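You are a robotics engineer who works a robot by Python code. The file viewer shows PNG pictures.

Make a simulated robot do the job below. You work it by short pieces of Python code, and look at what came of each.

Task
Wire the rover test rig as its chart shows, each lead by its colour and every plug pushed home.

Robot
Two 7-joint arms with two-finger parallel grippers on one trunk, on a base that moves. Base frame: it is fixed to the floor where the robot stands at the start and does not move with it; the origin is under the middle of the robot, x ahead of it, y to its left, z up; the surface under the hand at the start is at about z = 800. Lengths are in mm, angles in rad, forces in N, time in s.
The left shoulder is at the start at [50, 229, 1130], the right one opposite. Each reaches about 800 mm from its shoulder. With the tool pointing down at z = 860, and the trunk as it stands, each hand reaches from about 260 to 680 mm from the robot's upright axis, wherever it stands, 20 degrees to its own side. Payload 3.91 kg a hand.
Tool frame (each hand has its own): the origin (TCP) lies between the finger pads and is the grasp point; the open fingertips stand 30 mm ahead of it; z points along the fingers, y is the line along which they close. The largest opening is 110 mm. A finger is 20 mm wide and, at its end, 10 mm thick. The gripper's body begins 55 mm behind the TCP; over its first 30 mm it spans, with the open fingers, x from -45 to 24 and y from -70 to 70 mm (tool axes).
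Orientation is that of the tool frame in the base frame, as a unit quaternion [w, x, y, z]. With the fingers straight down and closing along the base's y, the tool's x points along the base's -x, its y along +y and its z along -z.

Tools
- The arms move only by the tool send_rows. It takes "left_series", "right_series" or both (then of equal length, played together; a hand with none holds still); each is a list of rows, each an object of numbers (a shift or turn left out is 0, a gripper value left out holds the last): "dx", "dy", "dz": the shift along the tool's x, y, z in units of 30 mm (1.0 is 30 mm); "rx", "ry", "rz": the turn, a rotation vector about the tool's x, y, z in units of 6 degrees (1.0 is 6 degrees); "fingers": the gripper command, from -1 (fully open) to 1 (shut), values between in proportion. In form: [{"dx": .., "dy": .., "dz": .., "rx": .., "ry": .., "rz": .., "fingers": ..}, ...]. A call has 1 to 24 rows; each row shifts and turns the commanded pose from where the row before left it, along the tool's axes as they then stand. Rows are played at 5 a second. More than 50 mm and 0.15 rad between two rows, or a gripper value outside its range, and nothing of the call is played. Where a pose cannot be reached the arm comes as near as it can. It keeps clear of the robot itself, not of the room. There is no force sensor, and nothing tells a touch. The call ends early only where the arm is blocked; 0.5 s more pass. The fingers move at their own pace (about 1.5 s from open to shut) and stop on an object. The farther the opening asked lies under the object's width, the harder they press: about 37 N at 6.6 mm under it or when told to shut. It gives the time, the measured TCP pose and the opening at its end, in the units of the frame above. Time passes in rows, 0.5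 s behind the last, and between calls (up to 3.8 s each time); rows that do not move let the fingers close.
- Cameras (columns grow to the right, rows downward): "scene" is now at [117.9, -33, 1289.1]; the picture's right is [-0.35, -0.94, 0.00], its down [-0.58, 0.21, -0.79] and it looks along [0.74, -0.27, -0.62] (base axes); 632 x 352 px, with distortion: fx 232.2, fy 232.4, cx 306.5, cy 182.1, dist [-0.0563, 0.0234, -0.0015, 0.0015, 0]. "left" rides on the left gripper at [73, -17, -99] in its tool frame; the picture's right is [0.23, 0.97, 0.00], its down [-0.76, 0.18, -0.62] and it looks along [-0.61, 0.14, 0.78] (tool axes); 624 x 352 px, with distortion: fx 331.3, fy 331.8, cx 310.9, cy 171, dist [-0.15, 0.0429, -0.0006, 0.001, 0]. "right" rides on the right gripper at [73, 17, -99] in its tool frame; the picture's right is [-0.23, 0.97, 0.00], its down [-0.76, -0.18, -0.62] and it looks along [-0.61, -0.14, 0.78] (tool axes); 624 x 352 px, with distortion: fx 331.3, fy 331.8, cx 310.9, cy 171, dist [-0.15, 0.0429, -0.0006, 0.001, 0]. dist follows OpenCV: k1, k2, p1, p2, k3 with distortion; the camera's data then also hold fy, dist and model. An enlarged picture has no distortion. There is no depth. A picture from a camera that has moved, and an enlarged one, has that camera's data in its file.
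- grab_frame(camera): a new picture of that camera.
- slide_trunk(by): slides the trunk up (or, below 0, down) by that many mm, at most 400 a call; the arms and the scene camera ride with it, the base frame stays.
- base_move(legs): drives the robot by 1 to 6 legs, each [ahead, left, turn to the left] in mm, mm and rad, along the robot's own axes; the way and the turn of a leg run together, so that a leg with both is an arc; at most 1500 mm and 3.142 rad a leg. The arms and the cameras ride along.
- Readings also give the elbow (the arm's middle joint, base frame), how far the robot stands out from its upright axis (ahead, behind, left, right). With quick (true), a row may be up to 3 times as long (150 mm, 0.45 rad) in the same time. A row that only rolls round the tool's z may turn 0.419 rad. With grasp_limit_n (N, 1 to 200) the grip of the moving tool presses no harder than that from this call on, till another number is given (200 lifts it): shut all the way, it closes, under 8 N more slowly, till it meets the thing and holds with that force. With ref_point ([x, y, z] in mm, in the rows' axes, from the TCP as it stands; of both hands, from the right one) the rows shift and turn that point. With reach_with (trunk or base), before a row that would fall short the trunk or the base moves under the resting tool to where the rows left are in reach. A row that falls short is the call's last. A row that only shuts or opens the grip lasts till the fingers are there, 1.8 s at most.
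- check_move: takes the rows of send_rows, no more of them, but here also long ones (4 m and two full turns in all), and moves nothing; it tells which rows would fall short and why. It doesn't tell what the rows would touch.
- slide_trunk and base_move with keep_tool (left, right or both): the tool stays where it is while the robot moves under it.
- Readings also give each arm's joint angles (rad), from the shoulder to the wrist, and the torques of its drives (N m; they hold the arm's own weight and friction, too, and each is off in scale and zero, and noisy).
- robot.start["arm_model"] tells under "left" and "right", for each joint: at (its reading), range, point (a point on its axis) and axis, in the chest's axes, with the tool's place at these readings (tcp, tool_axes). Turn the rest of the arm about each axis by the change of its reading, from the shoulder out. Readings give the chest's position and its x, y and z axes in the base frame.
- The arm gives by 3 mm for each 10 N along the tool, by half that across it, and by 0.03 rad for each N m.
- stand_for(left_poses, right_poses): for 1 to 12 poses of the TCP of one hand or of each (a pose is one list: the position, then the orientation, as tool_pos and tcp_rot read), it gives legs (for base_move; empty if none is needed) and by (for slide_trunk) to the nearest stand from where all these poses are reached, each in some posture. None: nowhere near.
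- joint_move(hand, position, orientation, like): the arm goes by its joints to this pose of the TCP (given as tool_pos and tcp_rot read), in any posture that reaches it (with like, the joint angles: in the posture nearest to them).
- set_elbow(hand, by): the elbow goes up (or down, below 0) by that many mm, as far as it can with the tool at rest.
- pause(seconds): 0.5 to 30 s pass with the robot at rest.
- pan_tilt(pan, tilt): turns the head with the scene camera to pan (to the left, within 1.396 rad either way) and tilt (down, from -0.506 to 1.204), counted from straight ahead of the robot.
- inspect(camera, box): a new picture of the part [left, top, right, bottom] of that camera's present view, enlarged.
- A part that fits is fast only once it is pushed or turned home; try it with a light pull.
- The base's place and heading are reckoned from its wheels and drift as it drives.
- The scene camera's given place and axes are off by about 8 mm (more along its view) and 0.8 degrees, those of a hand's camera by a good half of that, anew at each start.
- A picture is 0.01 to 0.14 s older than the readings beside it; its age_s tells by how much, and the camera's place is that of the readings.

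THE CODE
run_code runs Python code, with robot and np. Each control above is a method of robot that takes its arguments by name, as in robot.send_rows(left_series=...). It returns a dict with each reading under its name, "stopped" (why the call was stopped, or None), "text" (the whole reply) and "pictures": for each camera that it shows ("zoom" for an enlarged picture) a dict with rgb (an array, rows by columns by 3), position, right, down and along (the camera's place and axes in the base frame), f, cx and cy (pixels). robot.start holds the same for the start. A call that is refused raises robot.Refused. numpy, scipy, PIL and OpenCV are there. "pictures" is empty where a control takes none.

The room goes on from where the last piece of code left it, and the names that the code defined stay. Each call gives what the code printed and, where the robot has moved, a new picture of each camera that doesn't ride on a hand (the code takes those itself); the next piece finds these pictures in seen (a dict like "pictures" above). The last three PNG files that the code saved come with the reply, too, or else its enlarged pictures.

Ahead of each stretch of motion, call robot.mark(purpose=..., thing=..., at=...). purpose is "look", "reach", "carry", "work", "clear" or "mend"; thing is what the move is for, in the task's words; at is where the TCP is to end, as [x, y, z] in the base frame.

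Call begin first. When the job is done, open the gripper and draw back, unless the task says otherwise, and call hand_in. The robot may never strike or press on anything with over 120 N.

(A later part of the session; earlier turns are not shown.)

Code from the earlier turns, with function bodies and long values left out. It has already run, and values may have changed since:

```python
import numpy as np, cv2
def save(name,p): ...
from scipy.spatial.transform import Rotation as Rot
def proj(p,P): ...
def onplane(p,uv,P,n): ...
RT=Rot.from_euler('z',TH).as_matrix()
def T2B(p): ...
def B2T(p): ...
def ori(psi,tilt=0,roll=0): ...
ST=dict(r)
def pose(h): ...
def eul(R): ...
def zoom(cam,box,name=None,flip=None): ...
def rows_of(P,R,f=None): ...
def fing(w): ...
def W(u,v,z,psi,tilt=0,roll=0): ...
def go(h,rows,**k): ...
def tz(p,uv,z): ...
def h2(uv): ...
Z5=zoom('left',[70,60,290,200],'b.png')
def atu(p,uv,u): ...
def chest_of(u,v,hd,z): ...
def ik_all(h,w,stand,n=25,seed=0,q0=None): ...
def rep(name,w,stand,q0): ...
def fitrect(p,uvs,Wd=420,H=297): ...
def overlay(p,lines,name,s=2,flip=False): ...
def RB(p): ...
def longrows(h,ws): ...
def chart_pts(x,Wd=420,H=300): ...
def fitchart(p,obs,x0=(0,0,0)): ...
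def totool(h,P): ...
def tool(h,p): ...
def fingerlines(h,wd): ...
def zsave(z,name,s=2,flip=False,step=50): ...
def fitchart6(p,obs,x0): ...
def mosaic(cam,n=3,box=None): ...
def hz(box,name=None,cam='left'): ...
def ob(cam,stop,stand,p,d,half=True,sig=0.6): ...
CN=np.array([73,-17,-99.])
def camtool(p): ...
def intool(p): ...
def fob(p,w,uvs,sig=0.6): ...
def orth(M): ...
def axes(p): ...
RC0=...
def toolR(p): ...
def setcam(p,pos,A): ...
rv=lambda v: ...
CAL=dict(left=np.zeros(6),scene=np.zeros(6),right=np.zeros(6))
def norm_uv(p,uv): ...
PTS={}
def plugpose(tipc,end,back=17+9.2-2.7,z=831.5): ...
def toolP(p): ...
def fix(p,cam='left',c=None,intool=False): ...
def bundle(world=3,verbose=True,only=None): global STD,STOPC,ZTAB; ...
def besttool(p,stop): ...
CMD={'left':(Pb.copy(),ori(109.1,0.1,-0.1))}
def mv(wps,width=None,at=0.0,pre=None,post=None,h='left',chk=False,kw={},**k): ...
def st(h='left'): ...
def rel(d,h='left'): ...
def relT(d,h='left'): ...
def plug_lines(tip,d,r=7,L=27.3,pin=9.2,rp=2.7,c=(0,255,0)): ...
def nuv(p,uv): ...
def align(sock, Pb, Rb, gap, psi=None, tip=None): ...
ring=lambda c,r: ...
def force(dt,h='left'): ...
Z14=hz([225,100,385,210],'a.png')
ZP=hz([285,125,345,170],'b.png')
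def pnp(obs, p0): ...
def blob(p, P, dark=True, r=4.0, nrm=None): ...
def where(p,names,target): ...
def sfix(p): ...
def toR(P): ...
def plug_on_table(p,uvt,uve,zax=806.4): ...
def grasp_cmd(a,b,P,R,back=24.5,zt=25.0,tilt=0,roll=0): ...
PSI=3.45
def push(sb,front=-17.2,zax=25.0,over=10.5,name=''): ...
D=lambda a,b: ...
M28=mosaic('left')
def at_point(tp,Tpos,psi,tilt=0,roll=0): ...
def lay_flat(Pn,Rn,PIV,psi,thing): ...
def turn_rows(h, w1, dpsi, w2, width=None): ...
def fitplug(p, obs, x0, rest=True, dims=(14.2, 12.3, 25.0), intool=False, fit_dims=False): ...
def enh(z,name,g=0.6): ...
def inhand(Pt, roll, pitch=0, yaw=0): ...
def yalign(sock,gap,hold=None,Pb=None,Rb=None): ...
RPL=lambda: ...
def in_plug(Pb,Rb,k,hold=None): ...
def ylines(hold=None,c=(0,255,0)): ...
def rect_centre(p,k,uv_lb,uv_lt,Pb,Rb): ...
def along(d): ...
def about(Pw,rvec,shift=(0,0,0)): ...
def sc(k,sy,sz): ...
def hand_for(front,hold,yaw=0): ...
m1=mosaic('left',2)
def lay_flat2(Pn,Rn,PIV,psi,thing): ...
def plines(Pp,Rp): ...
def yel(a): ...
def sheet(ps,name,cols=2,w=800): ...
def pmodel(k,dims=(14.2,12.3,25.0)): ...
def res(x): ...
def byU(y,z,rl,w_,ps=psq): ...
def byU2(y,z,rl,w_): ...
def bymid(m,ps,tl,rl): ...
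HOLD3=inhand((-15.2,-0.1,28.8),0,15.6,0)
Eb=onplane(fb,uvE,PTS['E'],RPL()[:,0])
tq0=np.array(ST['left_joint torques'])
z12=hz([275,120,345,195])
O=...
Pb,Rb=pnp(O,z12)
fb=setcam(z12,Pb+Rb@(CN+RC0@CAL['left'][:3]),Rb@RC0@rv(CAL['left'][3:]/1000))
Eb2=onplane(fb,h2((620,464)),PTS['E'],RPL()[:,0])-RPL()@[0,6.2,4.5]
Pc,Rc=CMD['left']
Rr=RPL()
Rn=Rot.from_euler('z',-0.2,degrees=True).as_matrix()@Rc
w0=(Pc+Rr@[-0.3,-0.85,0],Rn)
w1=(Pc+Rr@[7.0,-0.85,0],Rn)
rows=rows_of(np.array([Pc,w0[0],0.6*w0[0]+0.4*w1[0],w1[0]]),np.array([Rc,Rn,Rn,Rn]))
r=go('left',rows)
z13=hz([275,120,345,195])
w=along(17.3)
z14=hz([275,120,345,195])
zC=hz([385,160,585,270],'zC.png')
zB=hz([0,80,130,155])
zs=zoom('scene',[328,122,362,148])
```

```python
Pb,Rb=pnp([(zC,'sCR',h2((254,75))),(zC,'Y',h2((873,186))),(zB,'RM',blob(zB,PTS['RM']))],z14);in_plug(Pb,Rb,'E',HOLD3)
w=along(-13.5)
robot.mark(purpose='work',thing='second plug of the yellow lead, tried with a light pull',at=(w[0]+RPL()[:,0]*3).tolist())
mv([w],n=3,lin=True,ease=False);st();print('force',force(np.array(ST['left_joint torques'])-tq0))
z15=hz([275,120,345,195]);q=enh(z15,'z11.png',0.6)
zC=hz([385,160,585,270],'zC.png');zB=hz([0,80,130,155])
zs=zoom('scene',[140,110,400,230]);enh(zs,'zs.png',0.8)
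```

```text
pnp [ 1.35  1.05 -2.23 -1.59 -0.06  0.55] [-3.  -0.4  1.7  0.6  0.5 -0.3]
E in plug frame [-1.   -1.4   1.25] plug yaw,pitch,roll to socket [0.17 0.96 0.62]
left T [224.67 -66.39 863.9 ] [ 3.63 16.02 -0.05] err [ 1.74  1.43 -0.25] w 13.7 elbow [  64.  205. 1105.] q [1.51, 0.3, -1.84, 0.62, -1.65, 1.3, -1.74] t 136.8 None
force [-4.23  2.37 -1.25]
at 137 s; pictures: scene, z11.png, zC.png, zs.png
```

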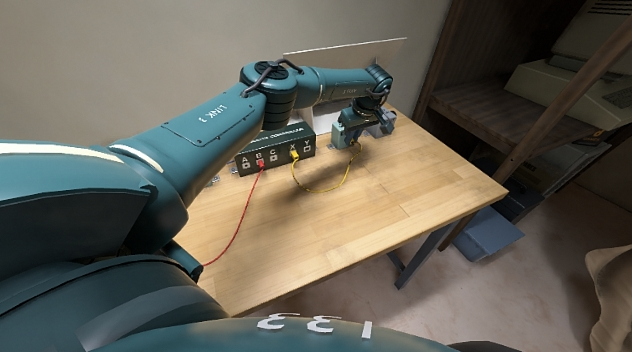

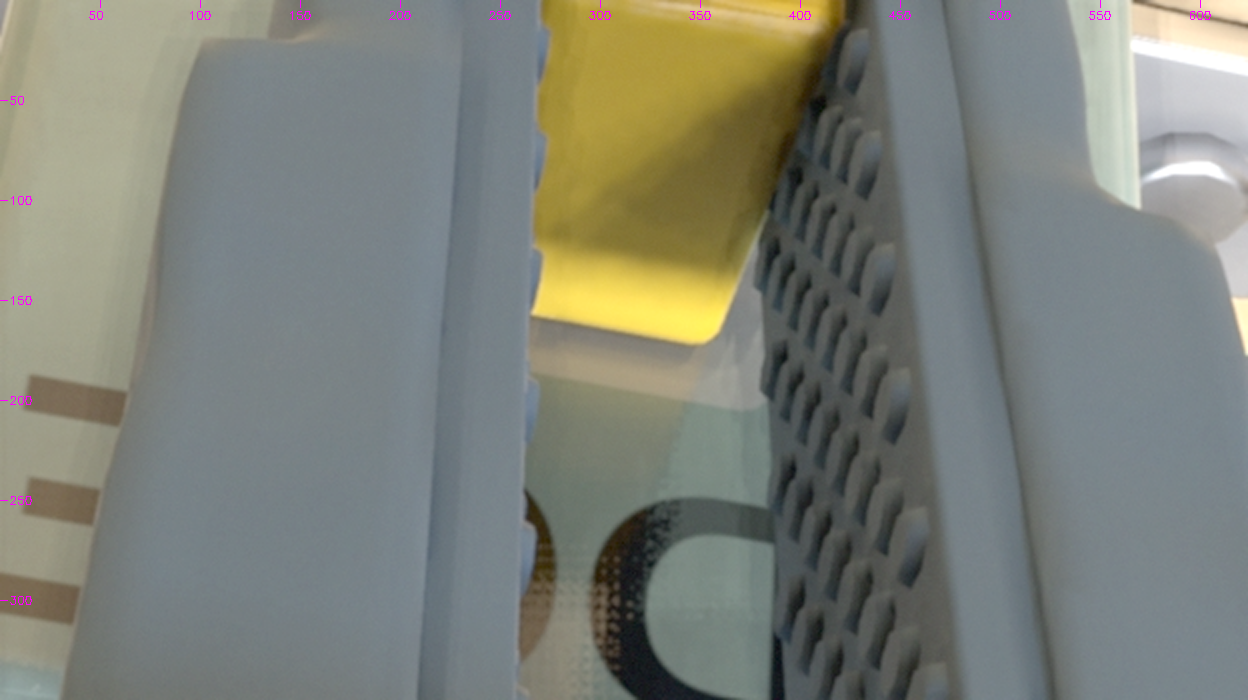

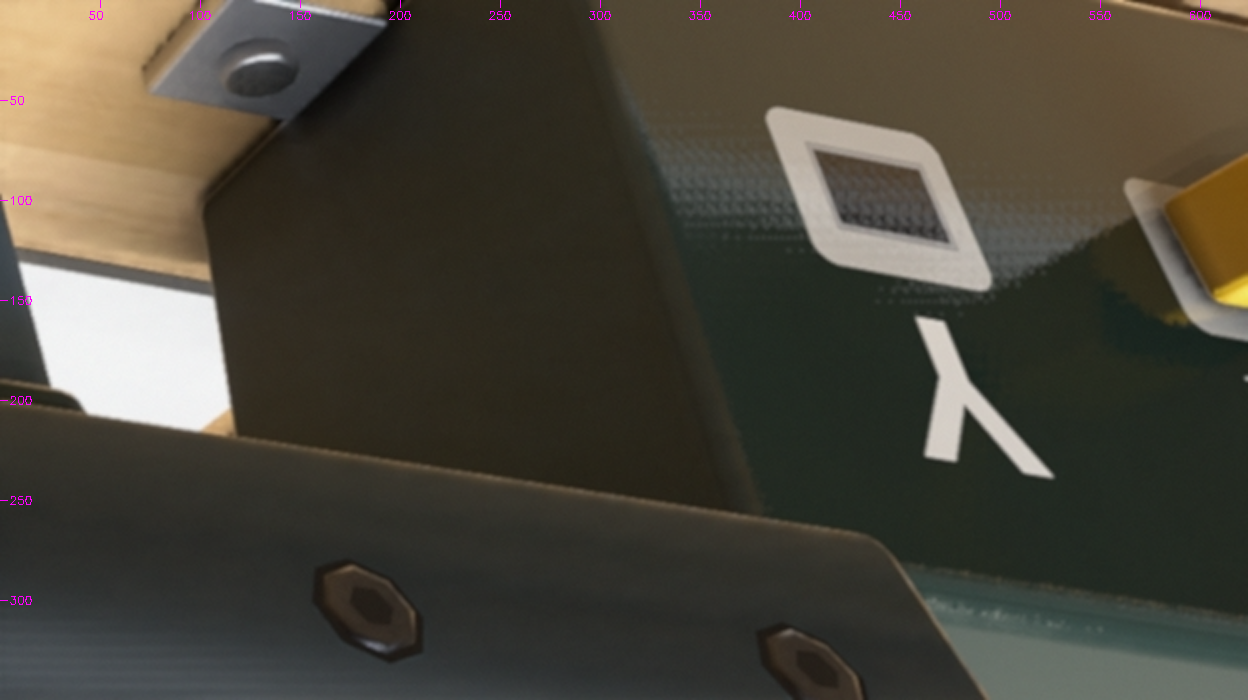

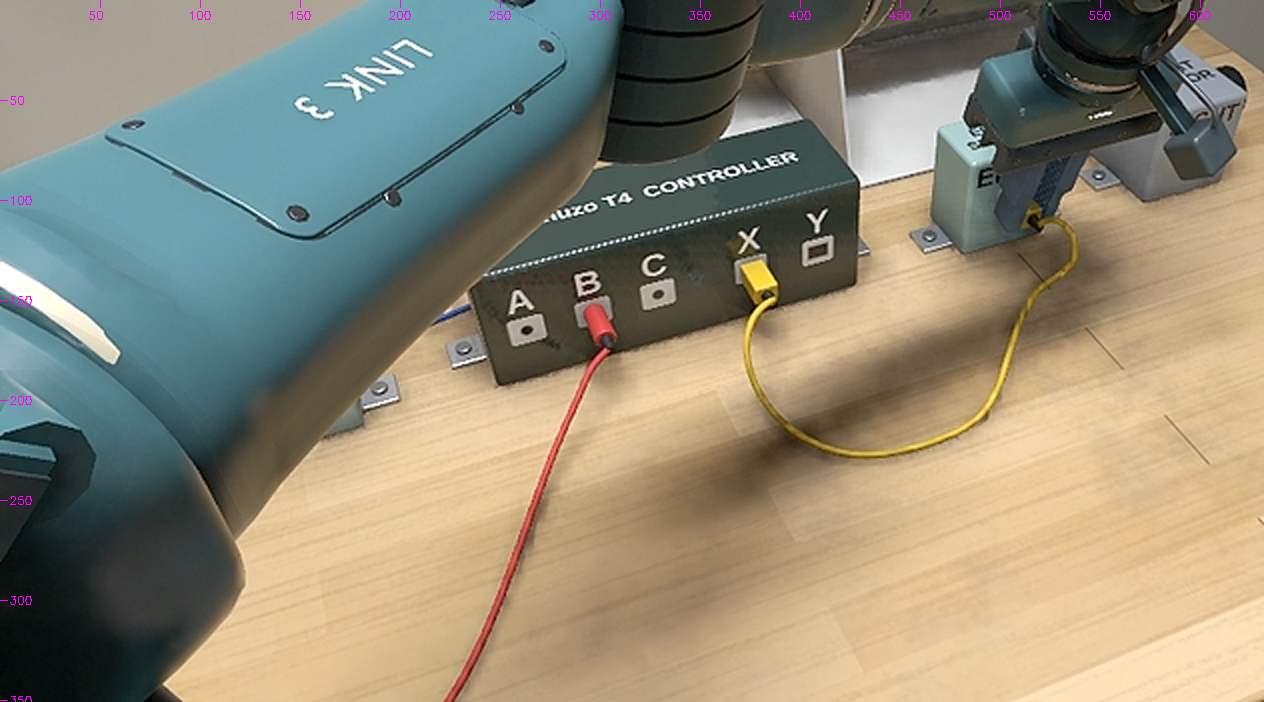

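```python
f=fix(m1)
print('lens',[B2T(onplane(f,uv,T2B([272,400,0]),RPL()[:,0])).round() for uv in [(985,3),(1000,10),(1020,3)]])
print('range top back-left corner',tz(f,(995,170),873).round(),'front-left',tz(f,(1165,240),873).round())
save('a.png',cv2.resize(M28['rgb'][:260,1250:1700],None,fx=2,fy=2));save('b.png',cv2.resize(Z5['rgb'][100:330,400:624],None,fx=3,fy=3))
f=fix(Z5,c=np.zeros(6)) if 'tool' in Z5 else Z5
wps=[rel([0,0,-42]),W(205,30,945,12,8),W(228,220,950,40,0),W(296,385,940,92,0,5),W(309,421,900,105,0,8),W(306,421,868,105,0,8)]
mv(wps,chk='only',step=48)
```

```text
lens [array([272., 405., 840.]), array([272., 405., 846.]), array([272., 403., 850.])]
range top back-left corner [268. 427. 873.] front-left [224. 424. 873.]
21 every row is in reach
at 137 s; pictures: scene, a.png, b.png
```

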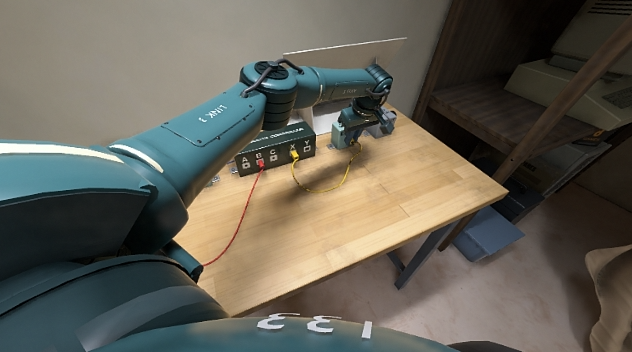

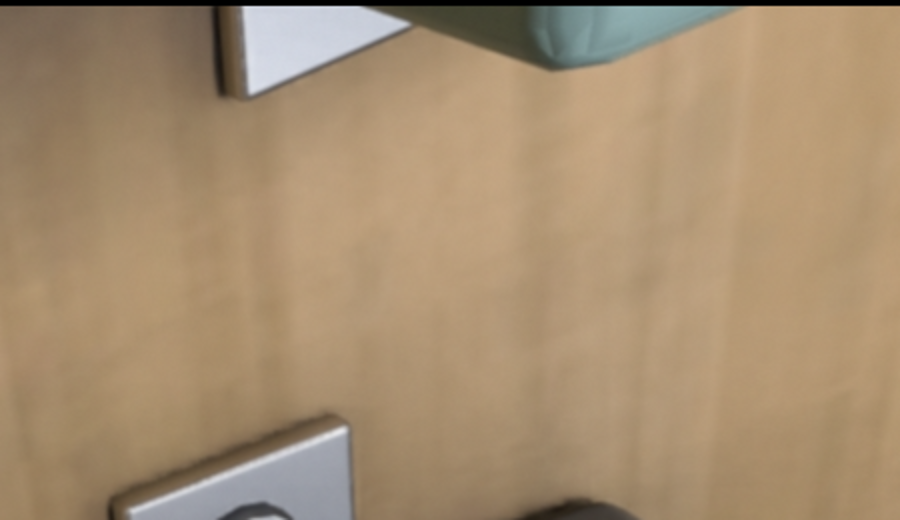

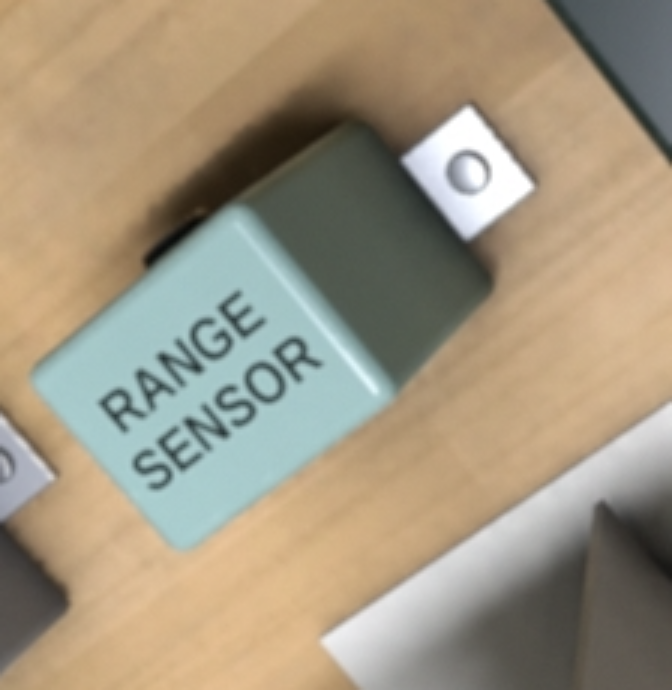

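```python
robot.mark(purpose='clear',thing='yellow plug in the EDGE SENSOR',at=wps[0][0].tolist())
go('left',[dict(fingers=fing(26))])
robot.mark(purpose='reach',thing='first plug of the blue lead',at=wps[-1][0].tolist())
r=mv(wps,step=48);st()
m5=mosaic('left',2);save('m1.png',m5['rgb'])
z16=hz([240,30,440,150],'z1.png')
zs=zoom('scene',[280,120,370,175]);enh(zs,'zs.png',0.8)
```

```text
left T [307.6  420.92 867.3 ] [104.6    0.33   8.29] err [ 1.6  -0.08 -0.7 ] w 25.8 elbow [  89.  585. 1124.] q [1.57, 1.62, -1.82, 1.32, -1.4, 1.43, -0.69] t 142.0 None
at 142 s; pictures: scene, m1.png, z1.png, zs.png
```

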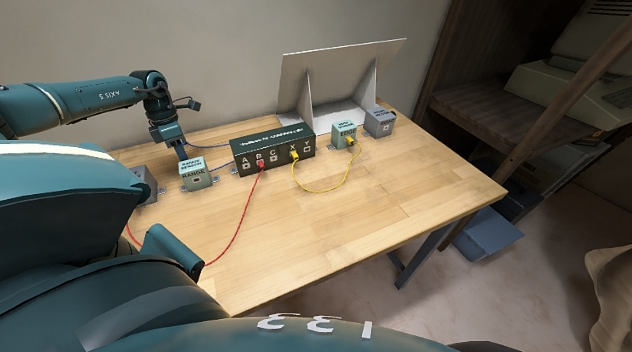

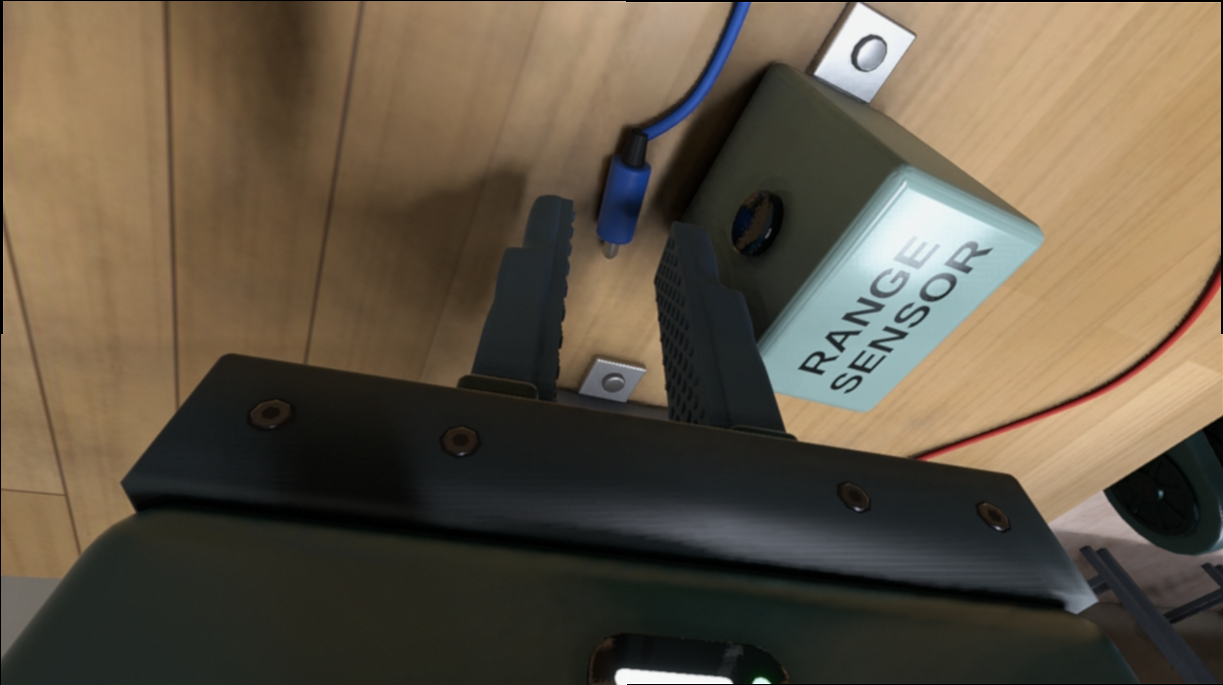

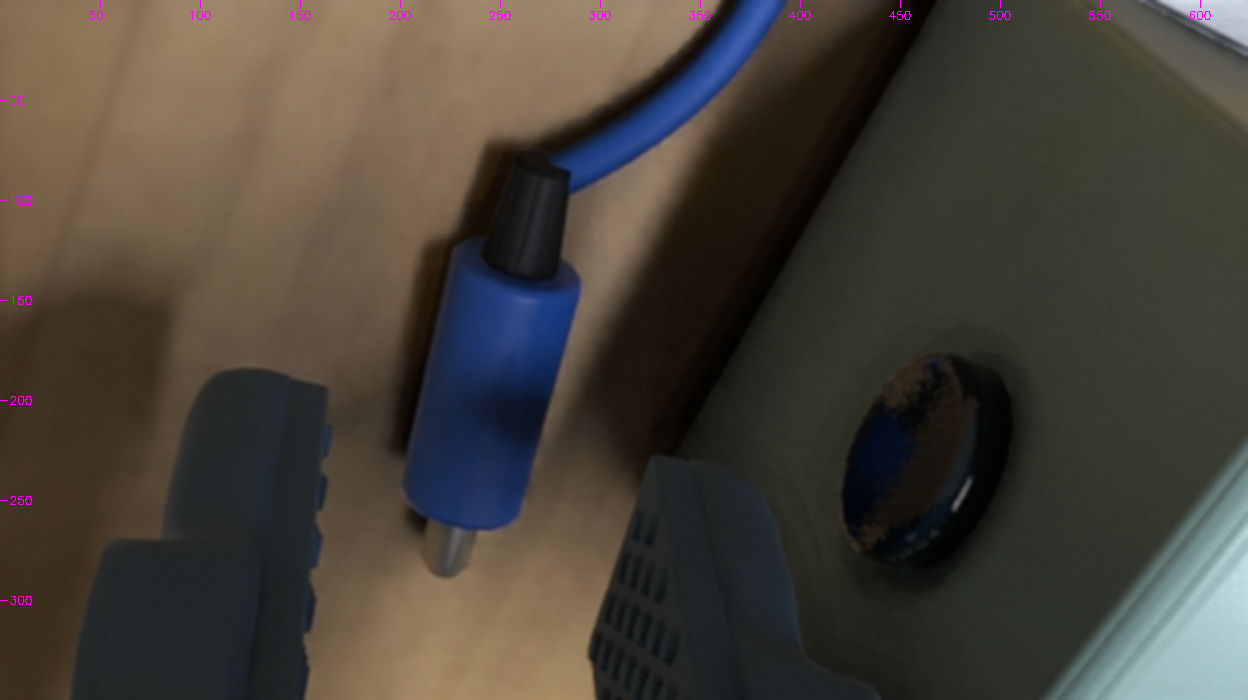

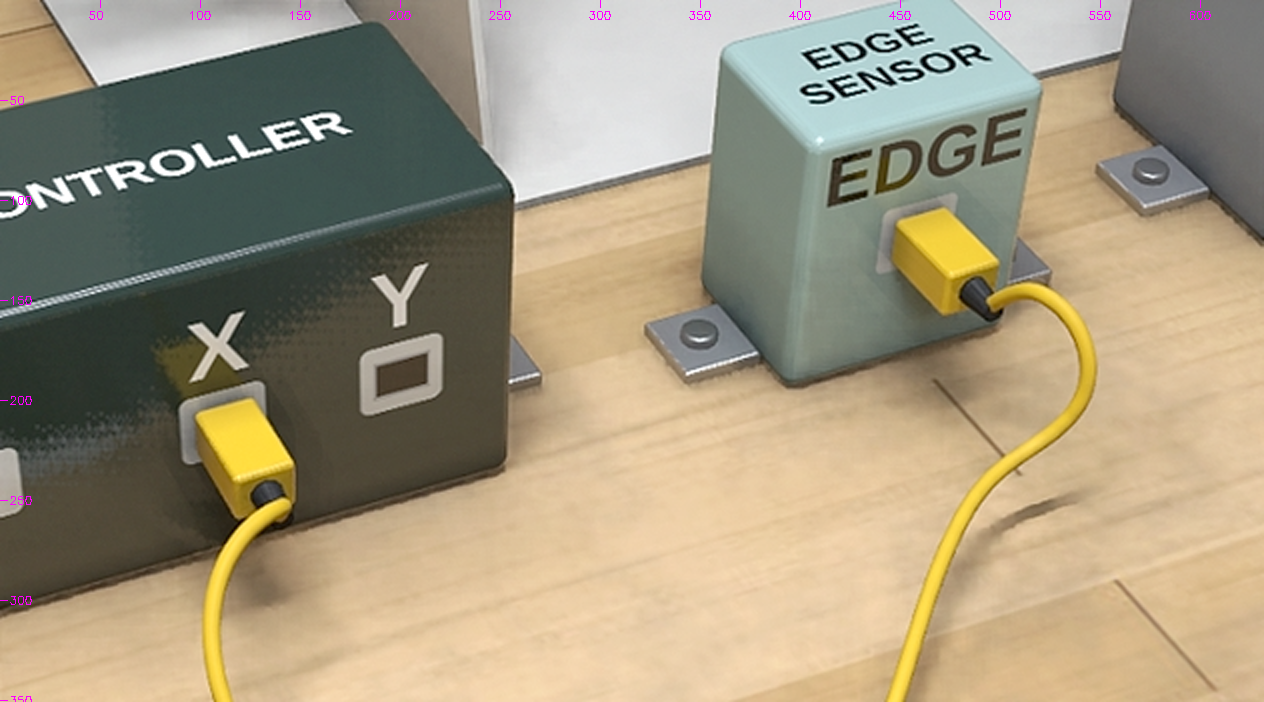

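```python
a,b,P,R=plug_on_table(z16,(446,562),(544,166))
d=(a-b)/np.linalg.norm(a-b)
overlay(fix(z16),plug_lines(a,d),'z1o.png')
f=fix(m5);print('sGR',tz(f,(871,53),805.2),B2T(PTS['sGR']),'sLR',tz(f,(615,383),805.2),B2T(PTS['sLR']))
w=grasp_cmd(a,b,P,R,roll=6);print(B2T(w[0]),eul(w[1]))
Pt=w[0]-CMD['left'][0]+P
for tp in ([-10,11+10,30],[10,21,30],[-10,11+15,10],[-10,11+17,-40],[10,28,-40]): print(tp,B2T(Pt+w[1]@np.array(tp,float)).round(1))
```

```text
tip [-23.15   3.76  61.78] end [20.36  2.92 61.41] len 43.5 T [289.42 440.57 806.4 ] [301.21 398.68 806.4 ]
sGR [249.96 349.87 805.2 ] [249.32 349.39 805.19] sLR [255.96 498.76 805.2 ] [256.07 498.59 805.24]
[297.   417.68 832.41] [106.12  -0.34   5.68]
[-10, 21, 30] [272.9 420.5 803.4]
[10, 21, 30] [278.5 401.3 803.5]
[-10, 26, 10] [270.  419.8 823.8]
[-10, 28, -40] [272.8 420.9 873.8]
[10, 28, -40] [278.3 401.7 873.9]
at 142 s; pictures: z1o.png
```

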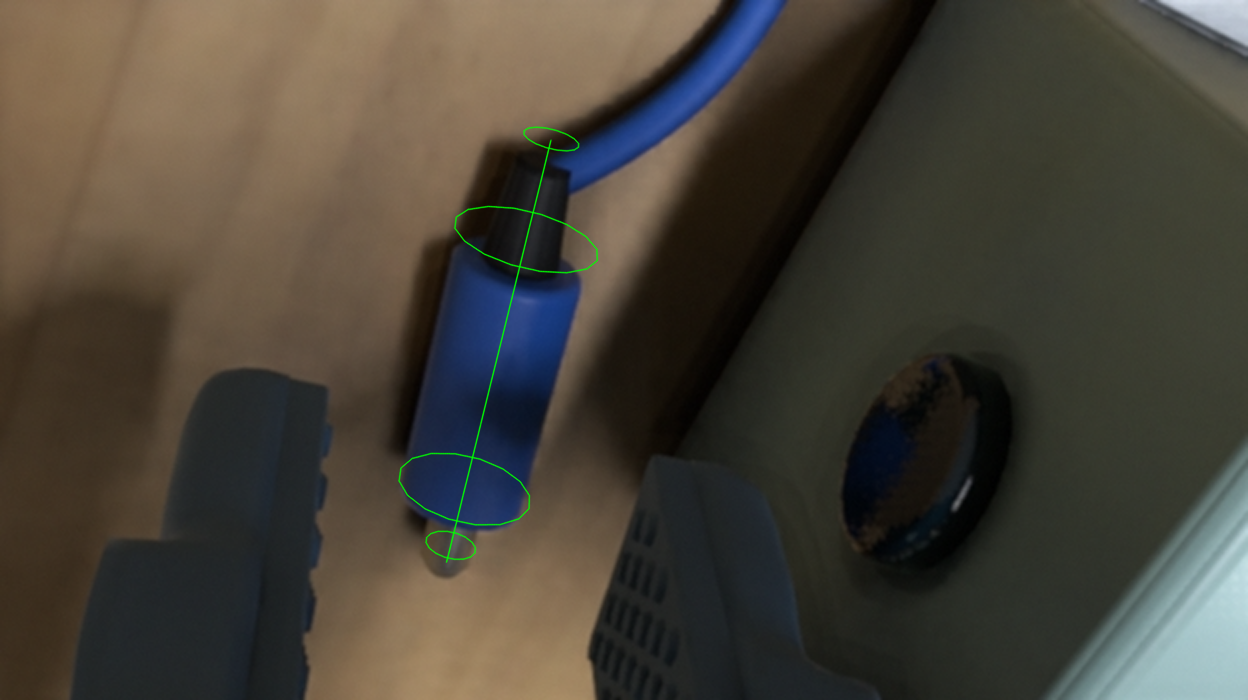

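```python
w=grasp_cmd(a,b,P,R,zt=26,roll=6);w=(w[0]+RT@[1.0,0,0],w[1])
w0=(w[0]-w[1]@[0,1.5,16],w[1])
robot.mark(purpose='reach',thing='first plug of the blue lead',at=w[0].tolist())
mv([w0,w],n=4,width=19,post=[dict(fingers=1.0)]);st()
z17=hz([275,70,355,175]);enh(z17,'z1.png',0.55)
```

```text
left T [299.51 417.71 833.7 ] [105.87  -0.16   5.83] err [1.4  0.01 0.3 ] w 11.3 elbow [  88.  589. 1124.] q [1.51, 1.63, -1.86, 1.38, -1.41, 1.28, -0.63] t 143.7 None
at 144 s; pictures: scene, z1.png
```

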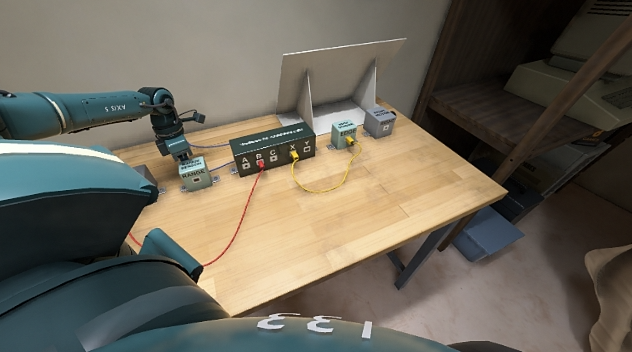

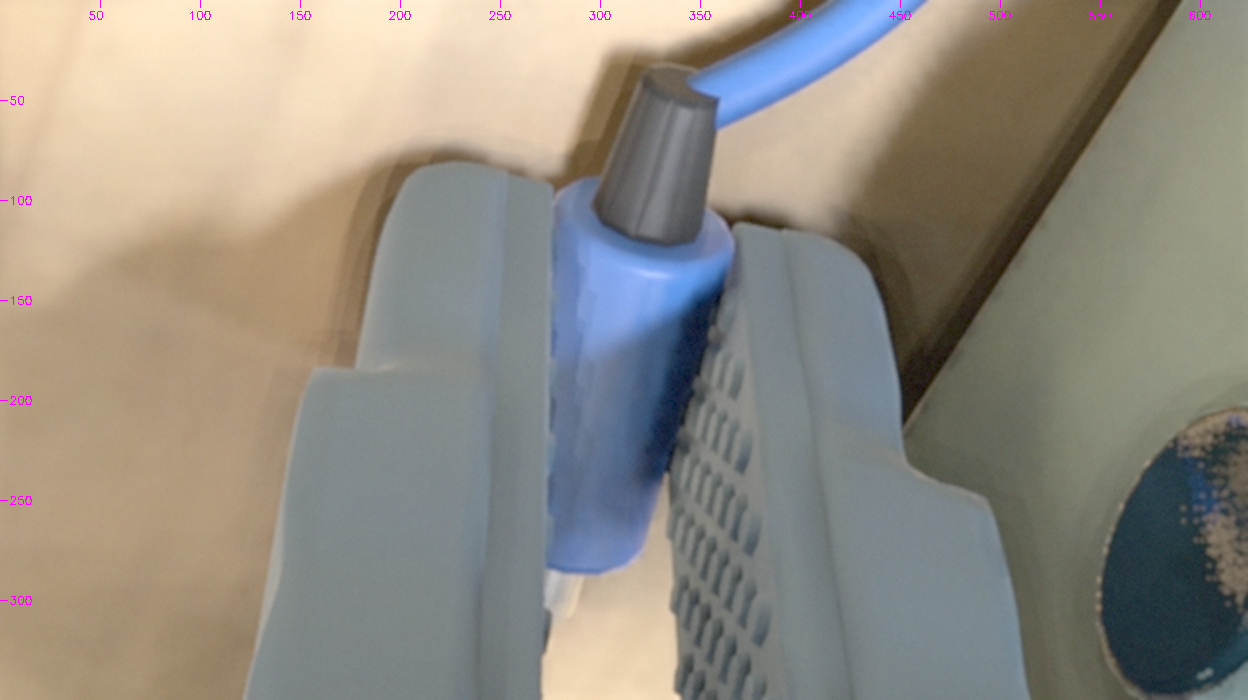

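```python
ft=fix(z17,intool=True)
for nm,uv in dict(end=(678,88),rear=(643,221),tip=(556,607)).items():
    print(nm,'y=0',onplane(ft,h2(uv),np.zeros(3),np.array([0,1.,0])).round(1),'z=27',onplane(ft,h2(uv),np.array([0,0,27.]),np.array([0,0,1.])).round(1))
P,R=toolP(z17),toolR(z17);print(B2T(P),eul(R))
def rl_(tip,pitch=0,c=(0,255,0)):
    d=np.array([-np.cos(np.radians(pitch)),0,np.sin(np.radians(pitch))]);tip=np.array(tip,float);a=np.array([0,1.,0]);b=np.cross(d,a)
    ring=lambda s,r:[tip-d*s+r*(a*np.cos(t)+b*np.sin(t)) for t in np.linspace(0,2*np.pi,25)]
    return [(ring(9.4,6.1),c),(ring(9.4+25.4,6.1),c),(ring(2.0,2.7),c),(ring(0,1.5),c),(ring(44,2.7),c)]
q=enh(z17,'z1.png',0.55);overlay(fix(q,intool=True),rl_([-25,0,27]),'z1o.png')
q=enh(ZP,'tmp.png',0.7);overlay(fix(q,intool=True),rl_([-26.6,0,25]),'a.png')
q=enh(Z14,'tmp.png',0.7);overlay(fix(q,intool=True),rl_([-26.6,0,25]),'b.png')
```

```text
end y=0 [18.8  0.  29.5] z=27 [19.8 -0.4 27. ]
rear y=0 [ 9.1  0.  28.9] z=27 [10.  -0.3 27. ]
tip y=0 [-18.1   0.   19.8] z=27 [-23.6   1.1  27. ]
[298.95 417.76 833.24] [105.8   -0.12   5.82]
at 144 s; pictures: a.png, tmp.png, b.png
```

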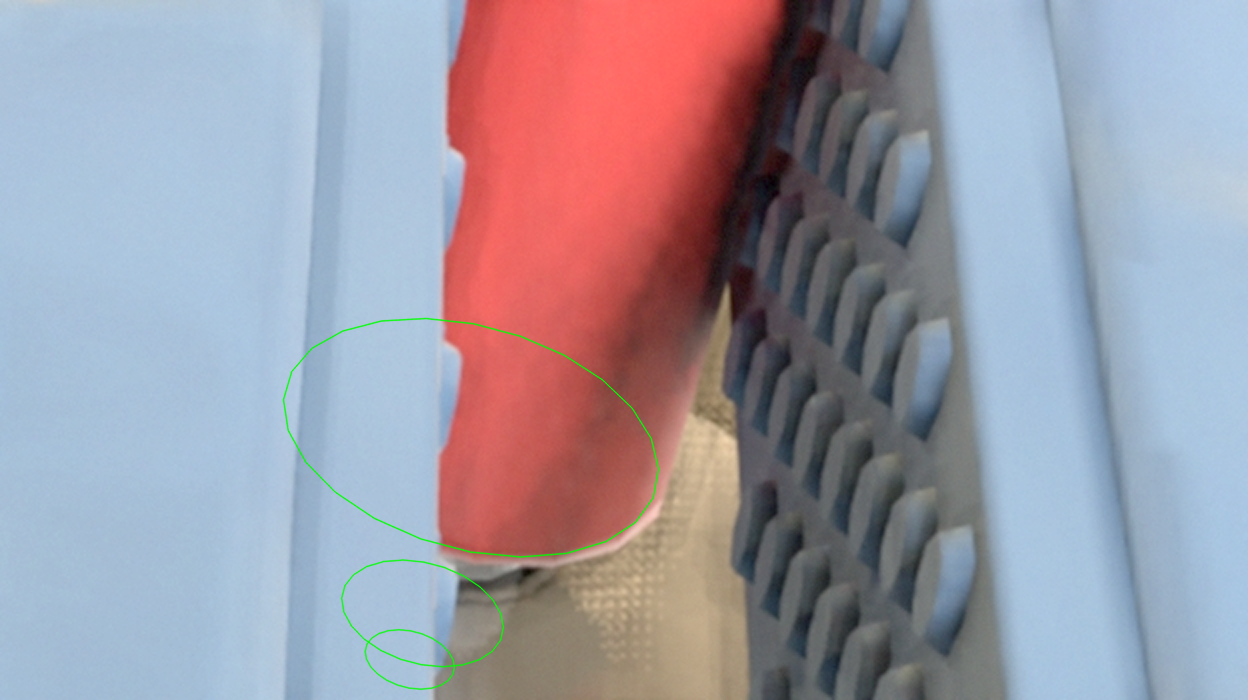

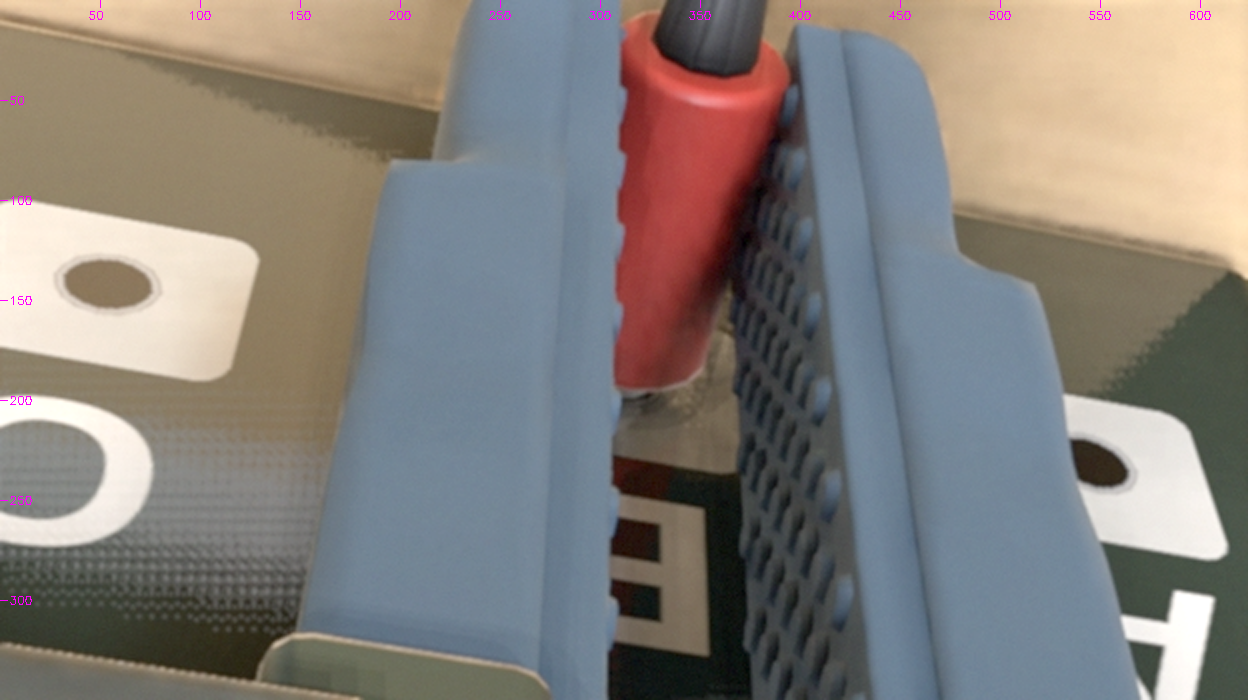

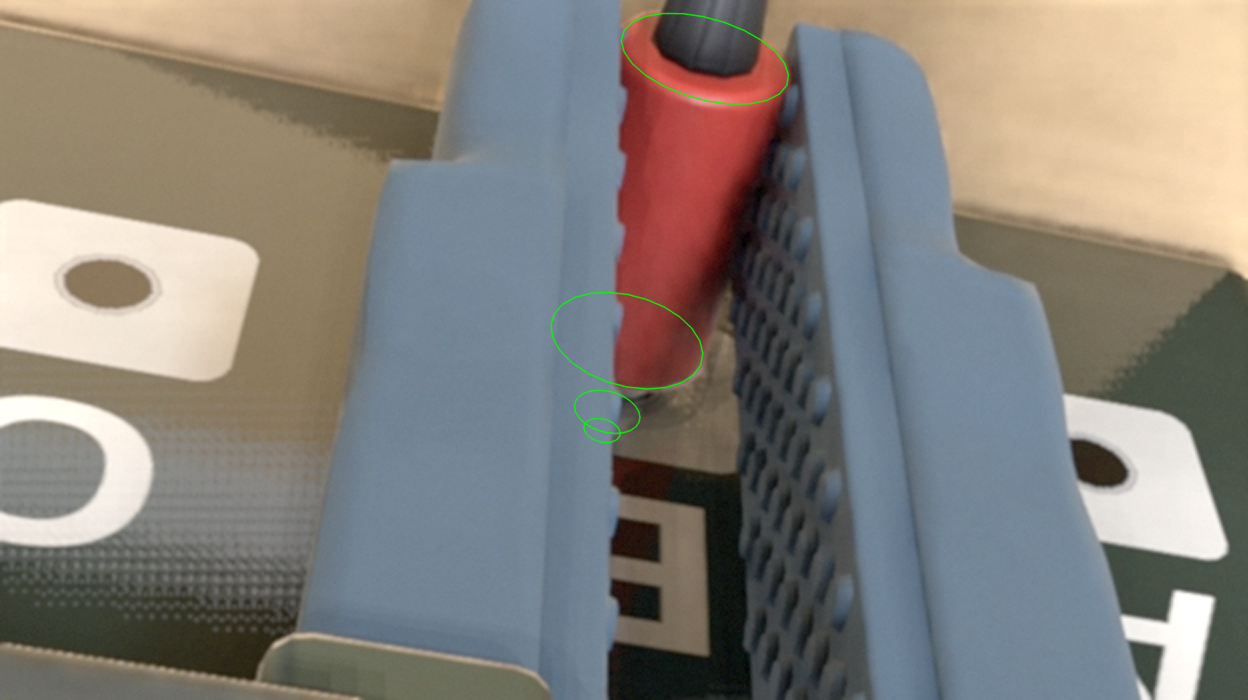

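```python
TIPB=np.array([-25.0,0,27.4])
q=enh(z17,'tmp.png',0.55);overlay(fix(q,intool=True),rl_(TIPB),'z1o.png')
Rt=ori(PSI);wv=(PTS['C']+Rt@[12,0,0]-Rt@TIPB,Rt);print(B2T(wv[0]))
wps=[W(303,414,885,104,0,5),W(292,372,935,88,0,2),W(225,305,950,52),W(178,225,925,18),W(184,178,880,PSI),wv]
mv(wps,chk='only',step=40)
```

```text
[197.14 176.2  866.73]
19 every row is in reach
at 144 s; pictures: scene, tmp.png, z1o.png
```

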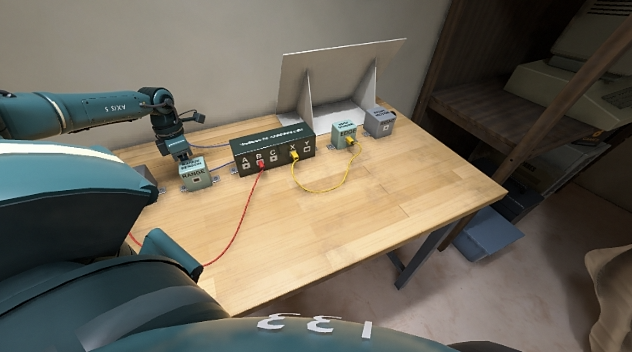

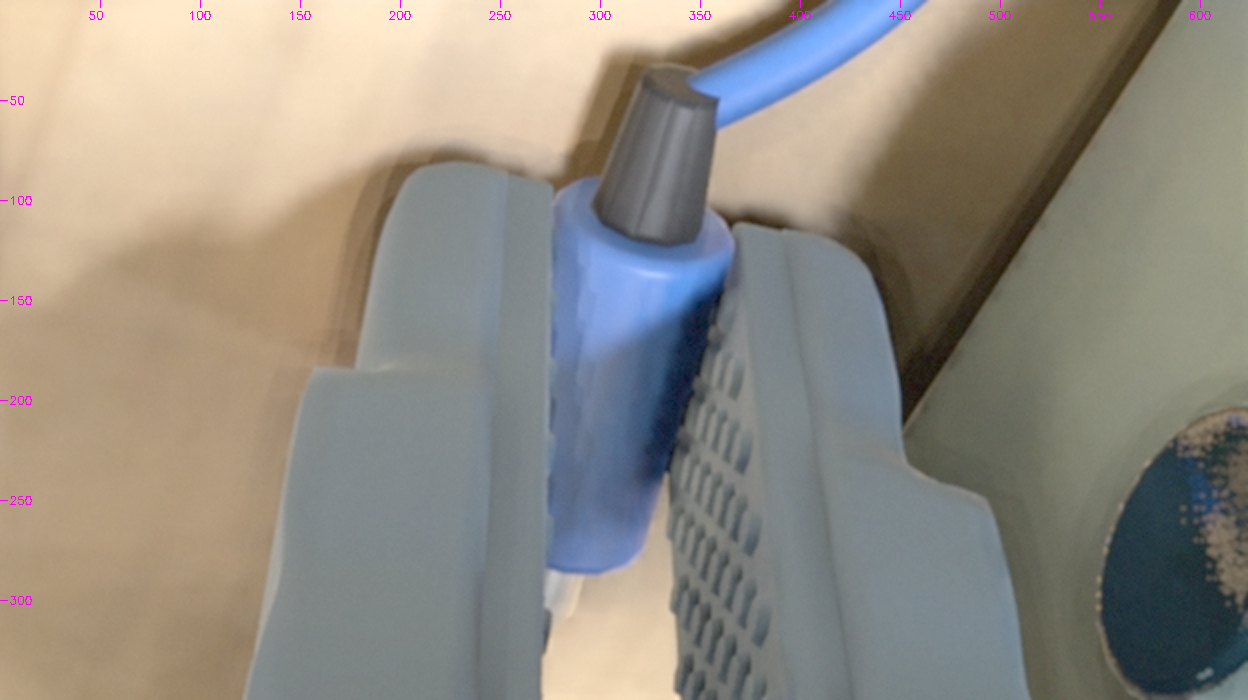

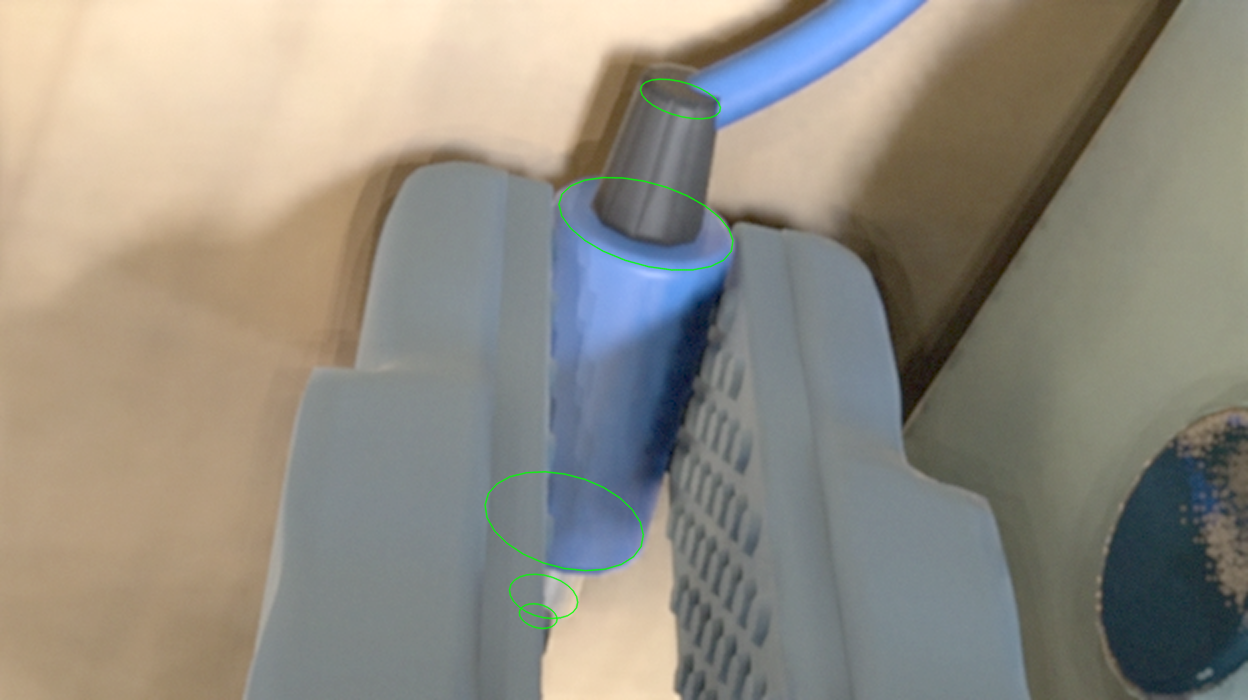

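```python
wps=[W(303,414,885,104,0,5),W(293,372,932,88,0,2),W(232,325,940,58),W(174,285,912,30),W(168,212,895,10),W(182,177,874,PSI),wv]
robot.mark(purpose='carry',thing='first plug of the blue lead to socket C',at=wv[0].tolist())
mv(wps,chk=True,step=40);st();tq0=np.array(ST['left_joint torques'])
m6=mosaic('left',2);save('m1.png',m6['rgb'])
z18=hz([270,90,350,195]);q=enh(z18,'z1.png',0.55);overlay(fix(q,intool=True),rl_(TIPB),'z1.png')
zs=zoom('scene',[150,110,400,230]);enh(zs,'zs.png',0.8)
```

```text
18 every row is in reach
left T [196.78 176.64 866.4 ] [ 3.34 -0.34 -0.05] err [-0.36  0.44 -0.33] w 11.3 elbow [ 139.  464. 1120.] q [1.53, 1.2, -1.75, 1.67, -1.6, 1.36, -1.65] t 147.7 None
at 148 s; pictures: scene, m1.png, z1.png, zs.png
```

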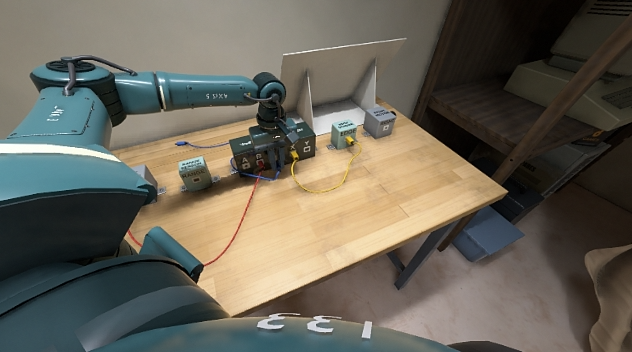

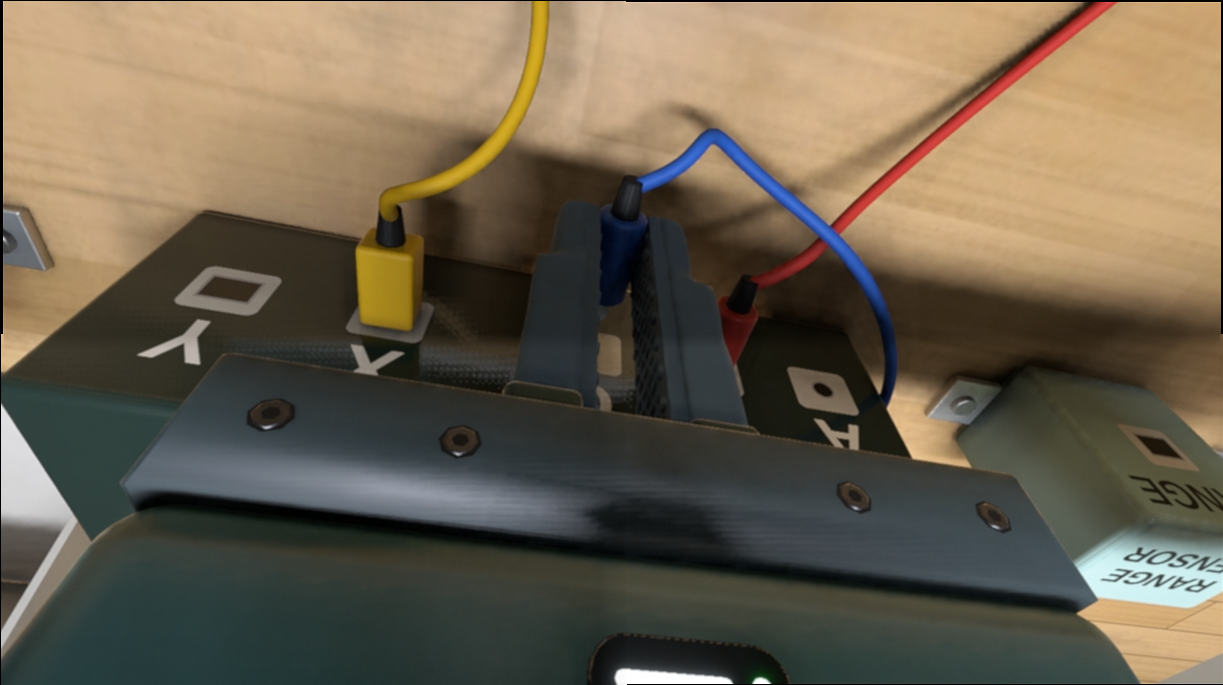

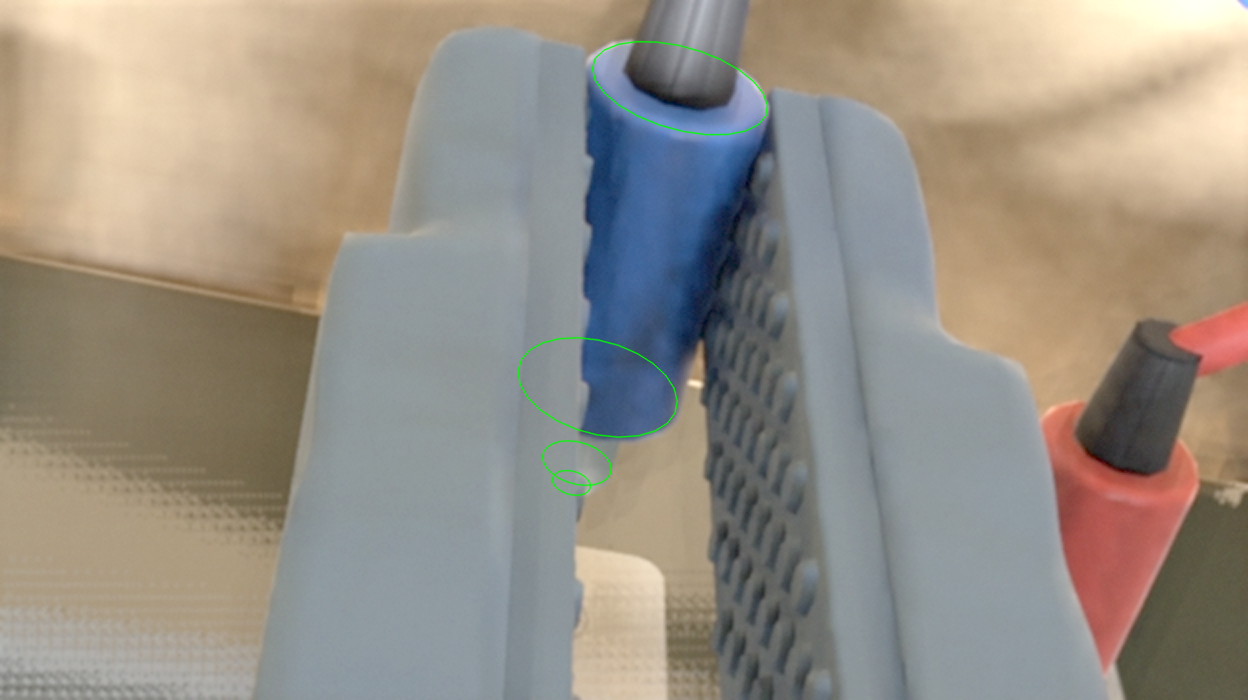

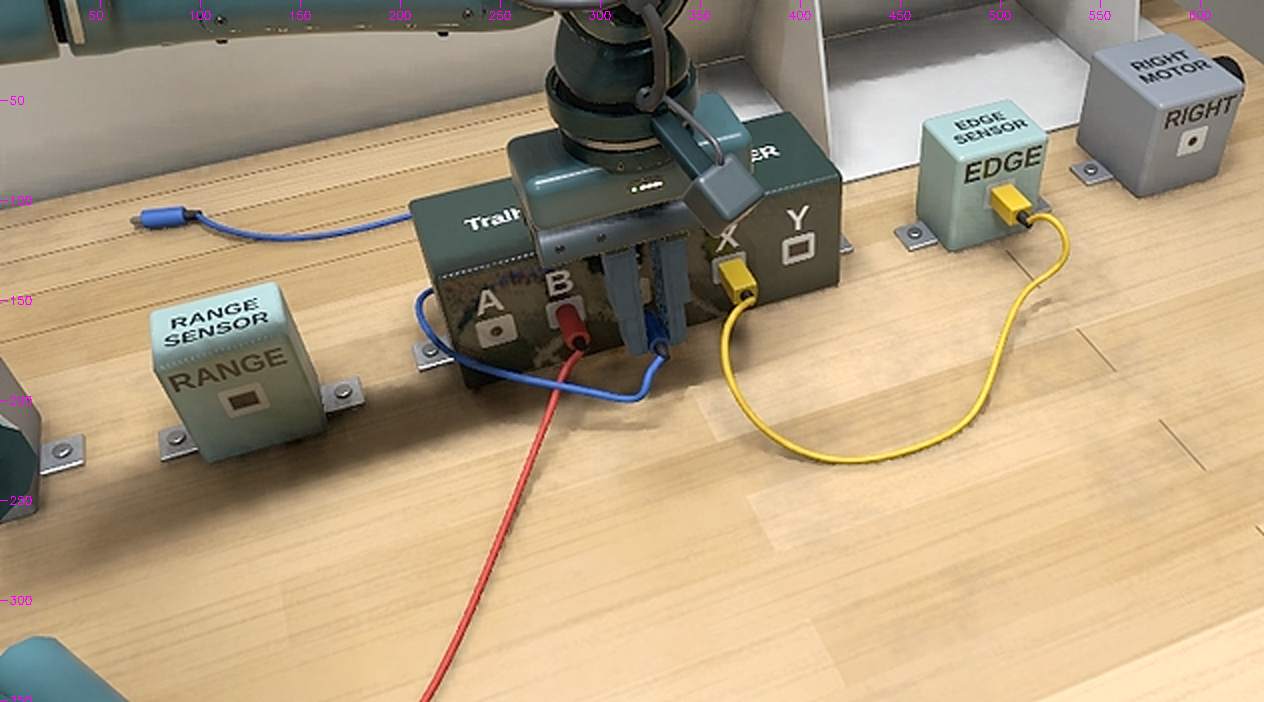

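```python
zA=hz([390,165,530,240]);zB=hz([80,120,200,190]);zC=hz([500,180,624,260])
O=[(zA,'A',blob(zA,PTS['A'])),(zB,'Y',blob(zB,PTS['Y']))]
print([(k,np.round(np.array(uv)*2+.5,1)) for _,k,uv in O],(proj(fix(zA),PTS['sGR'])*2+.5).round(1))
zsave(zA,'zA.png');enh(zB,'zB.png',0.7)
Pb,Rb=pnp(O,zA);sb=Rb.T@(PTS['C']-Pb);print(B2T(Pb),eul(Rb),'C in tool',sb)
```

```text
[('A', array([357.9, 351.2])), ('Y', array([225.2, 277.4]))] [1014.2  428.9]
pnp [ 0.62 -0.21 -0.48 -0.07  0.    0.08] [-0.1  0.   0.1 -0. ]
[196.84 176.23 865.75] [ 3.22 -0.26 -0.05] C in tool [-37.41   0.12  26.25]
at 148 s; pictures: zA.png, zB.png
```

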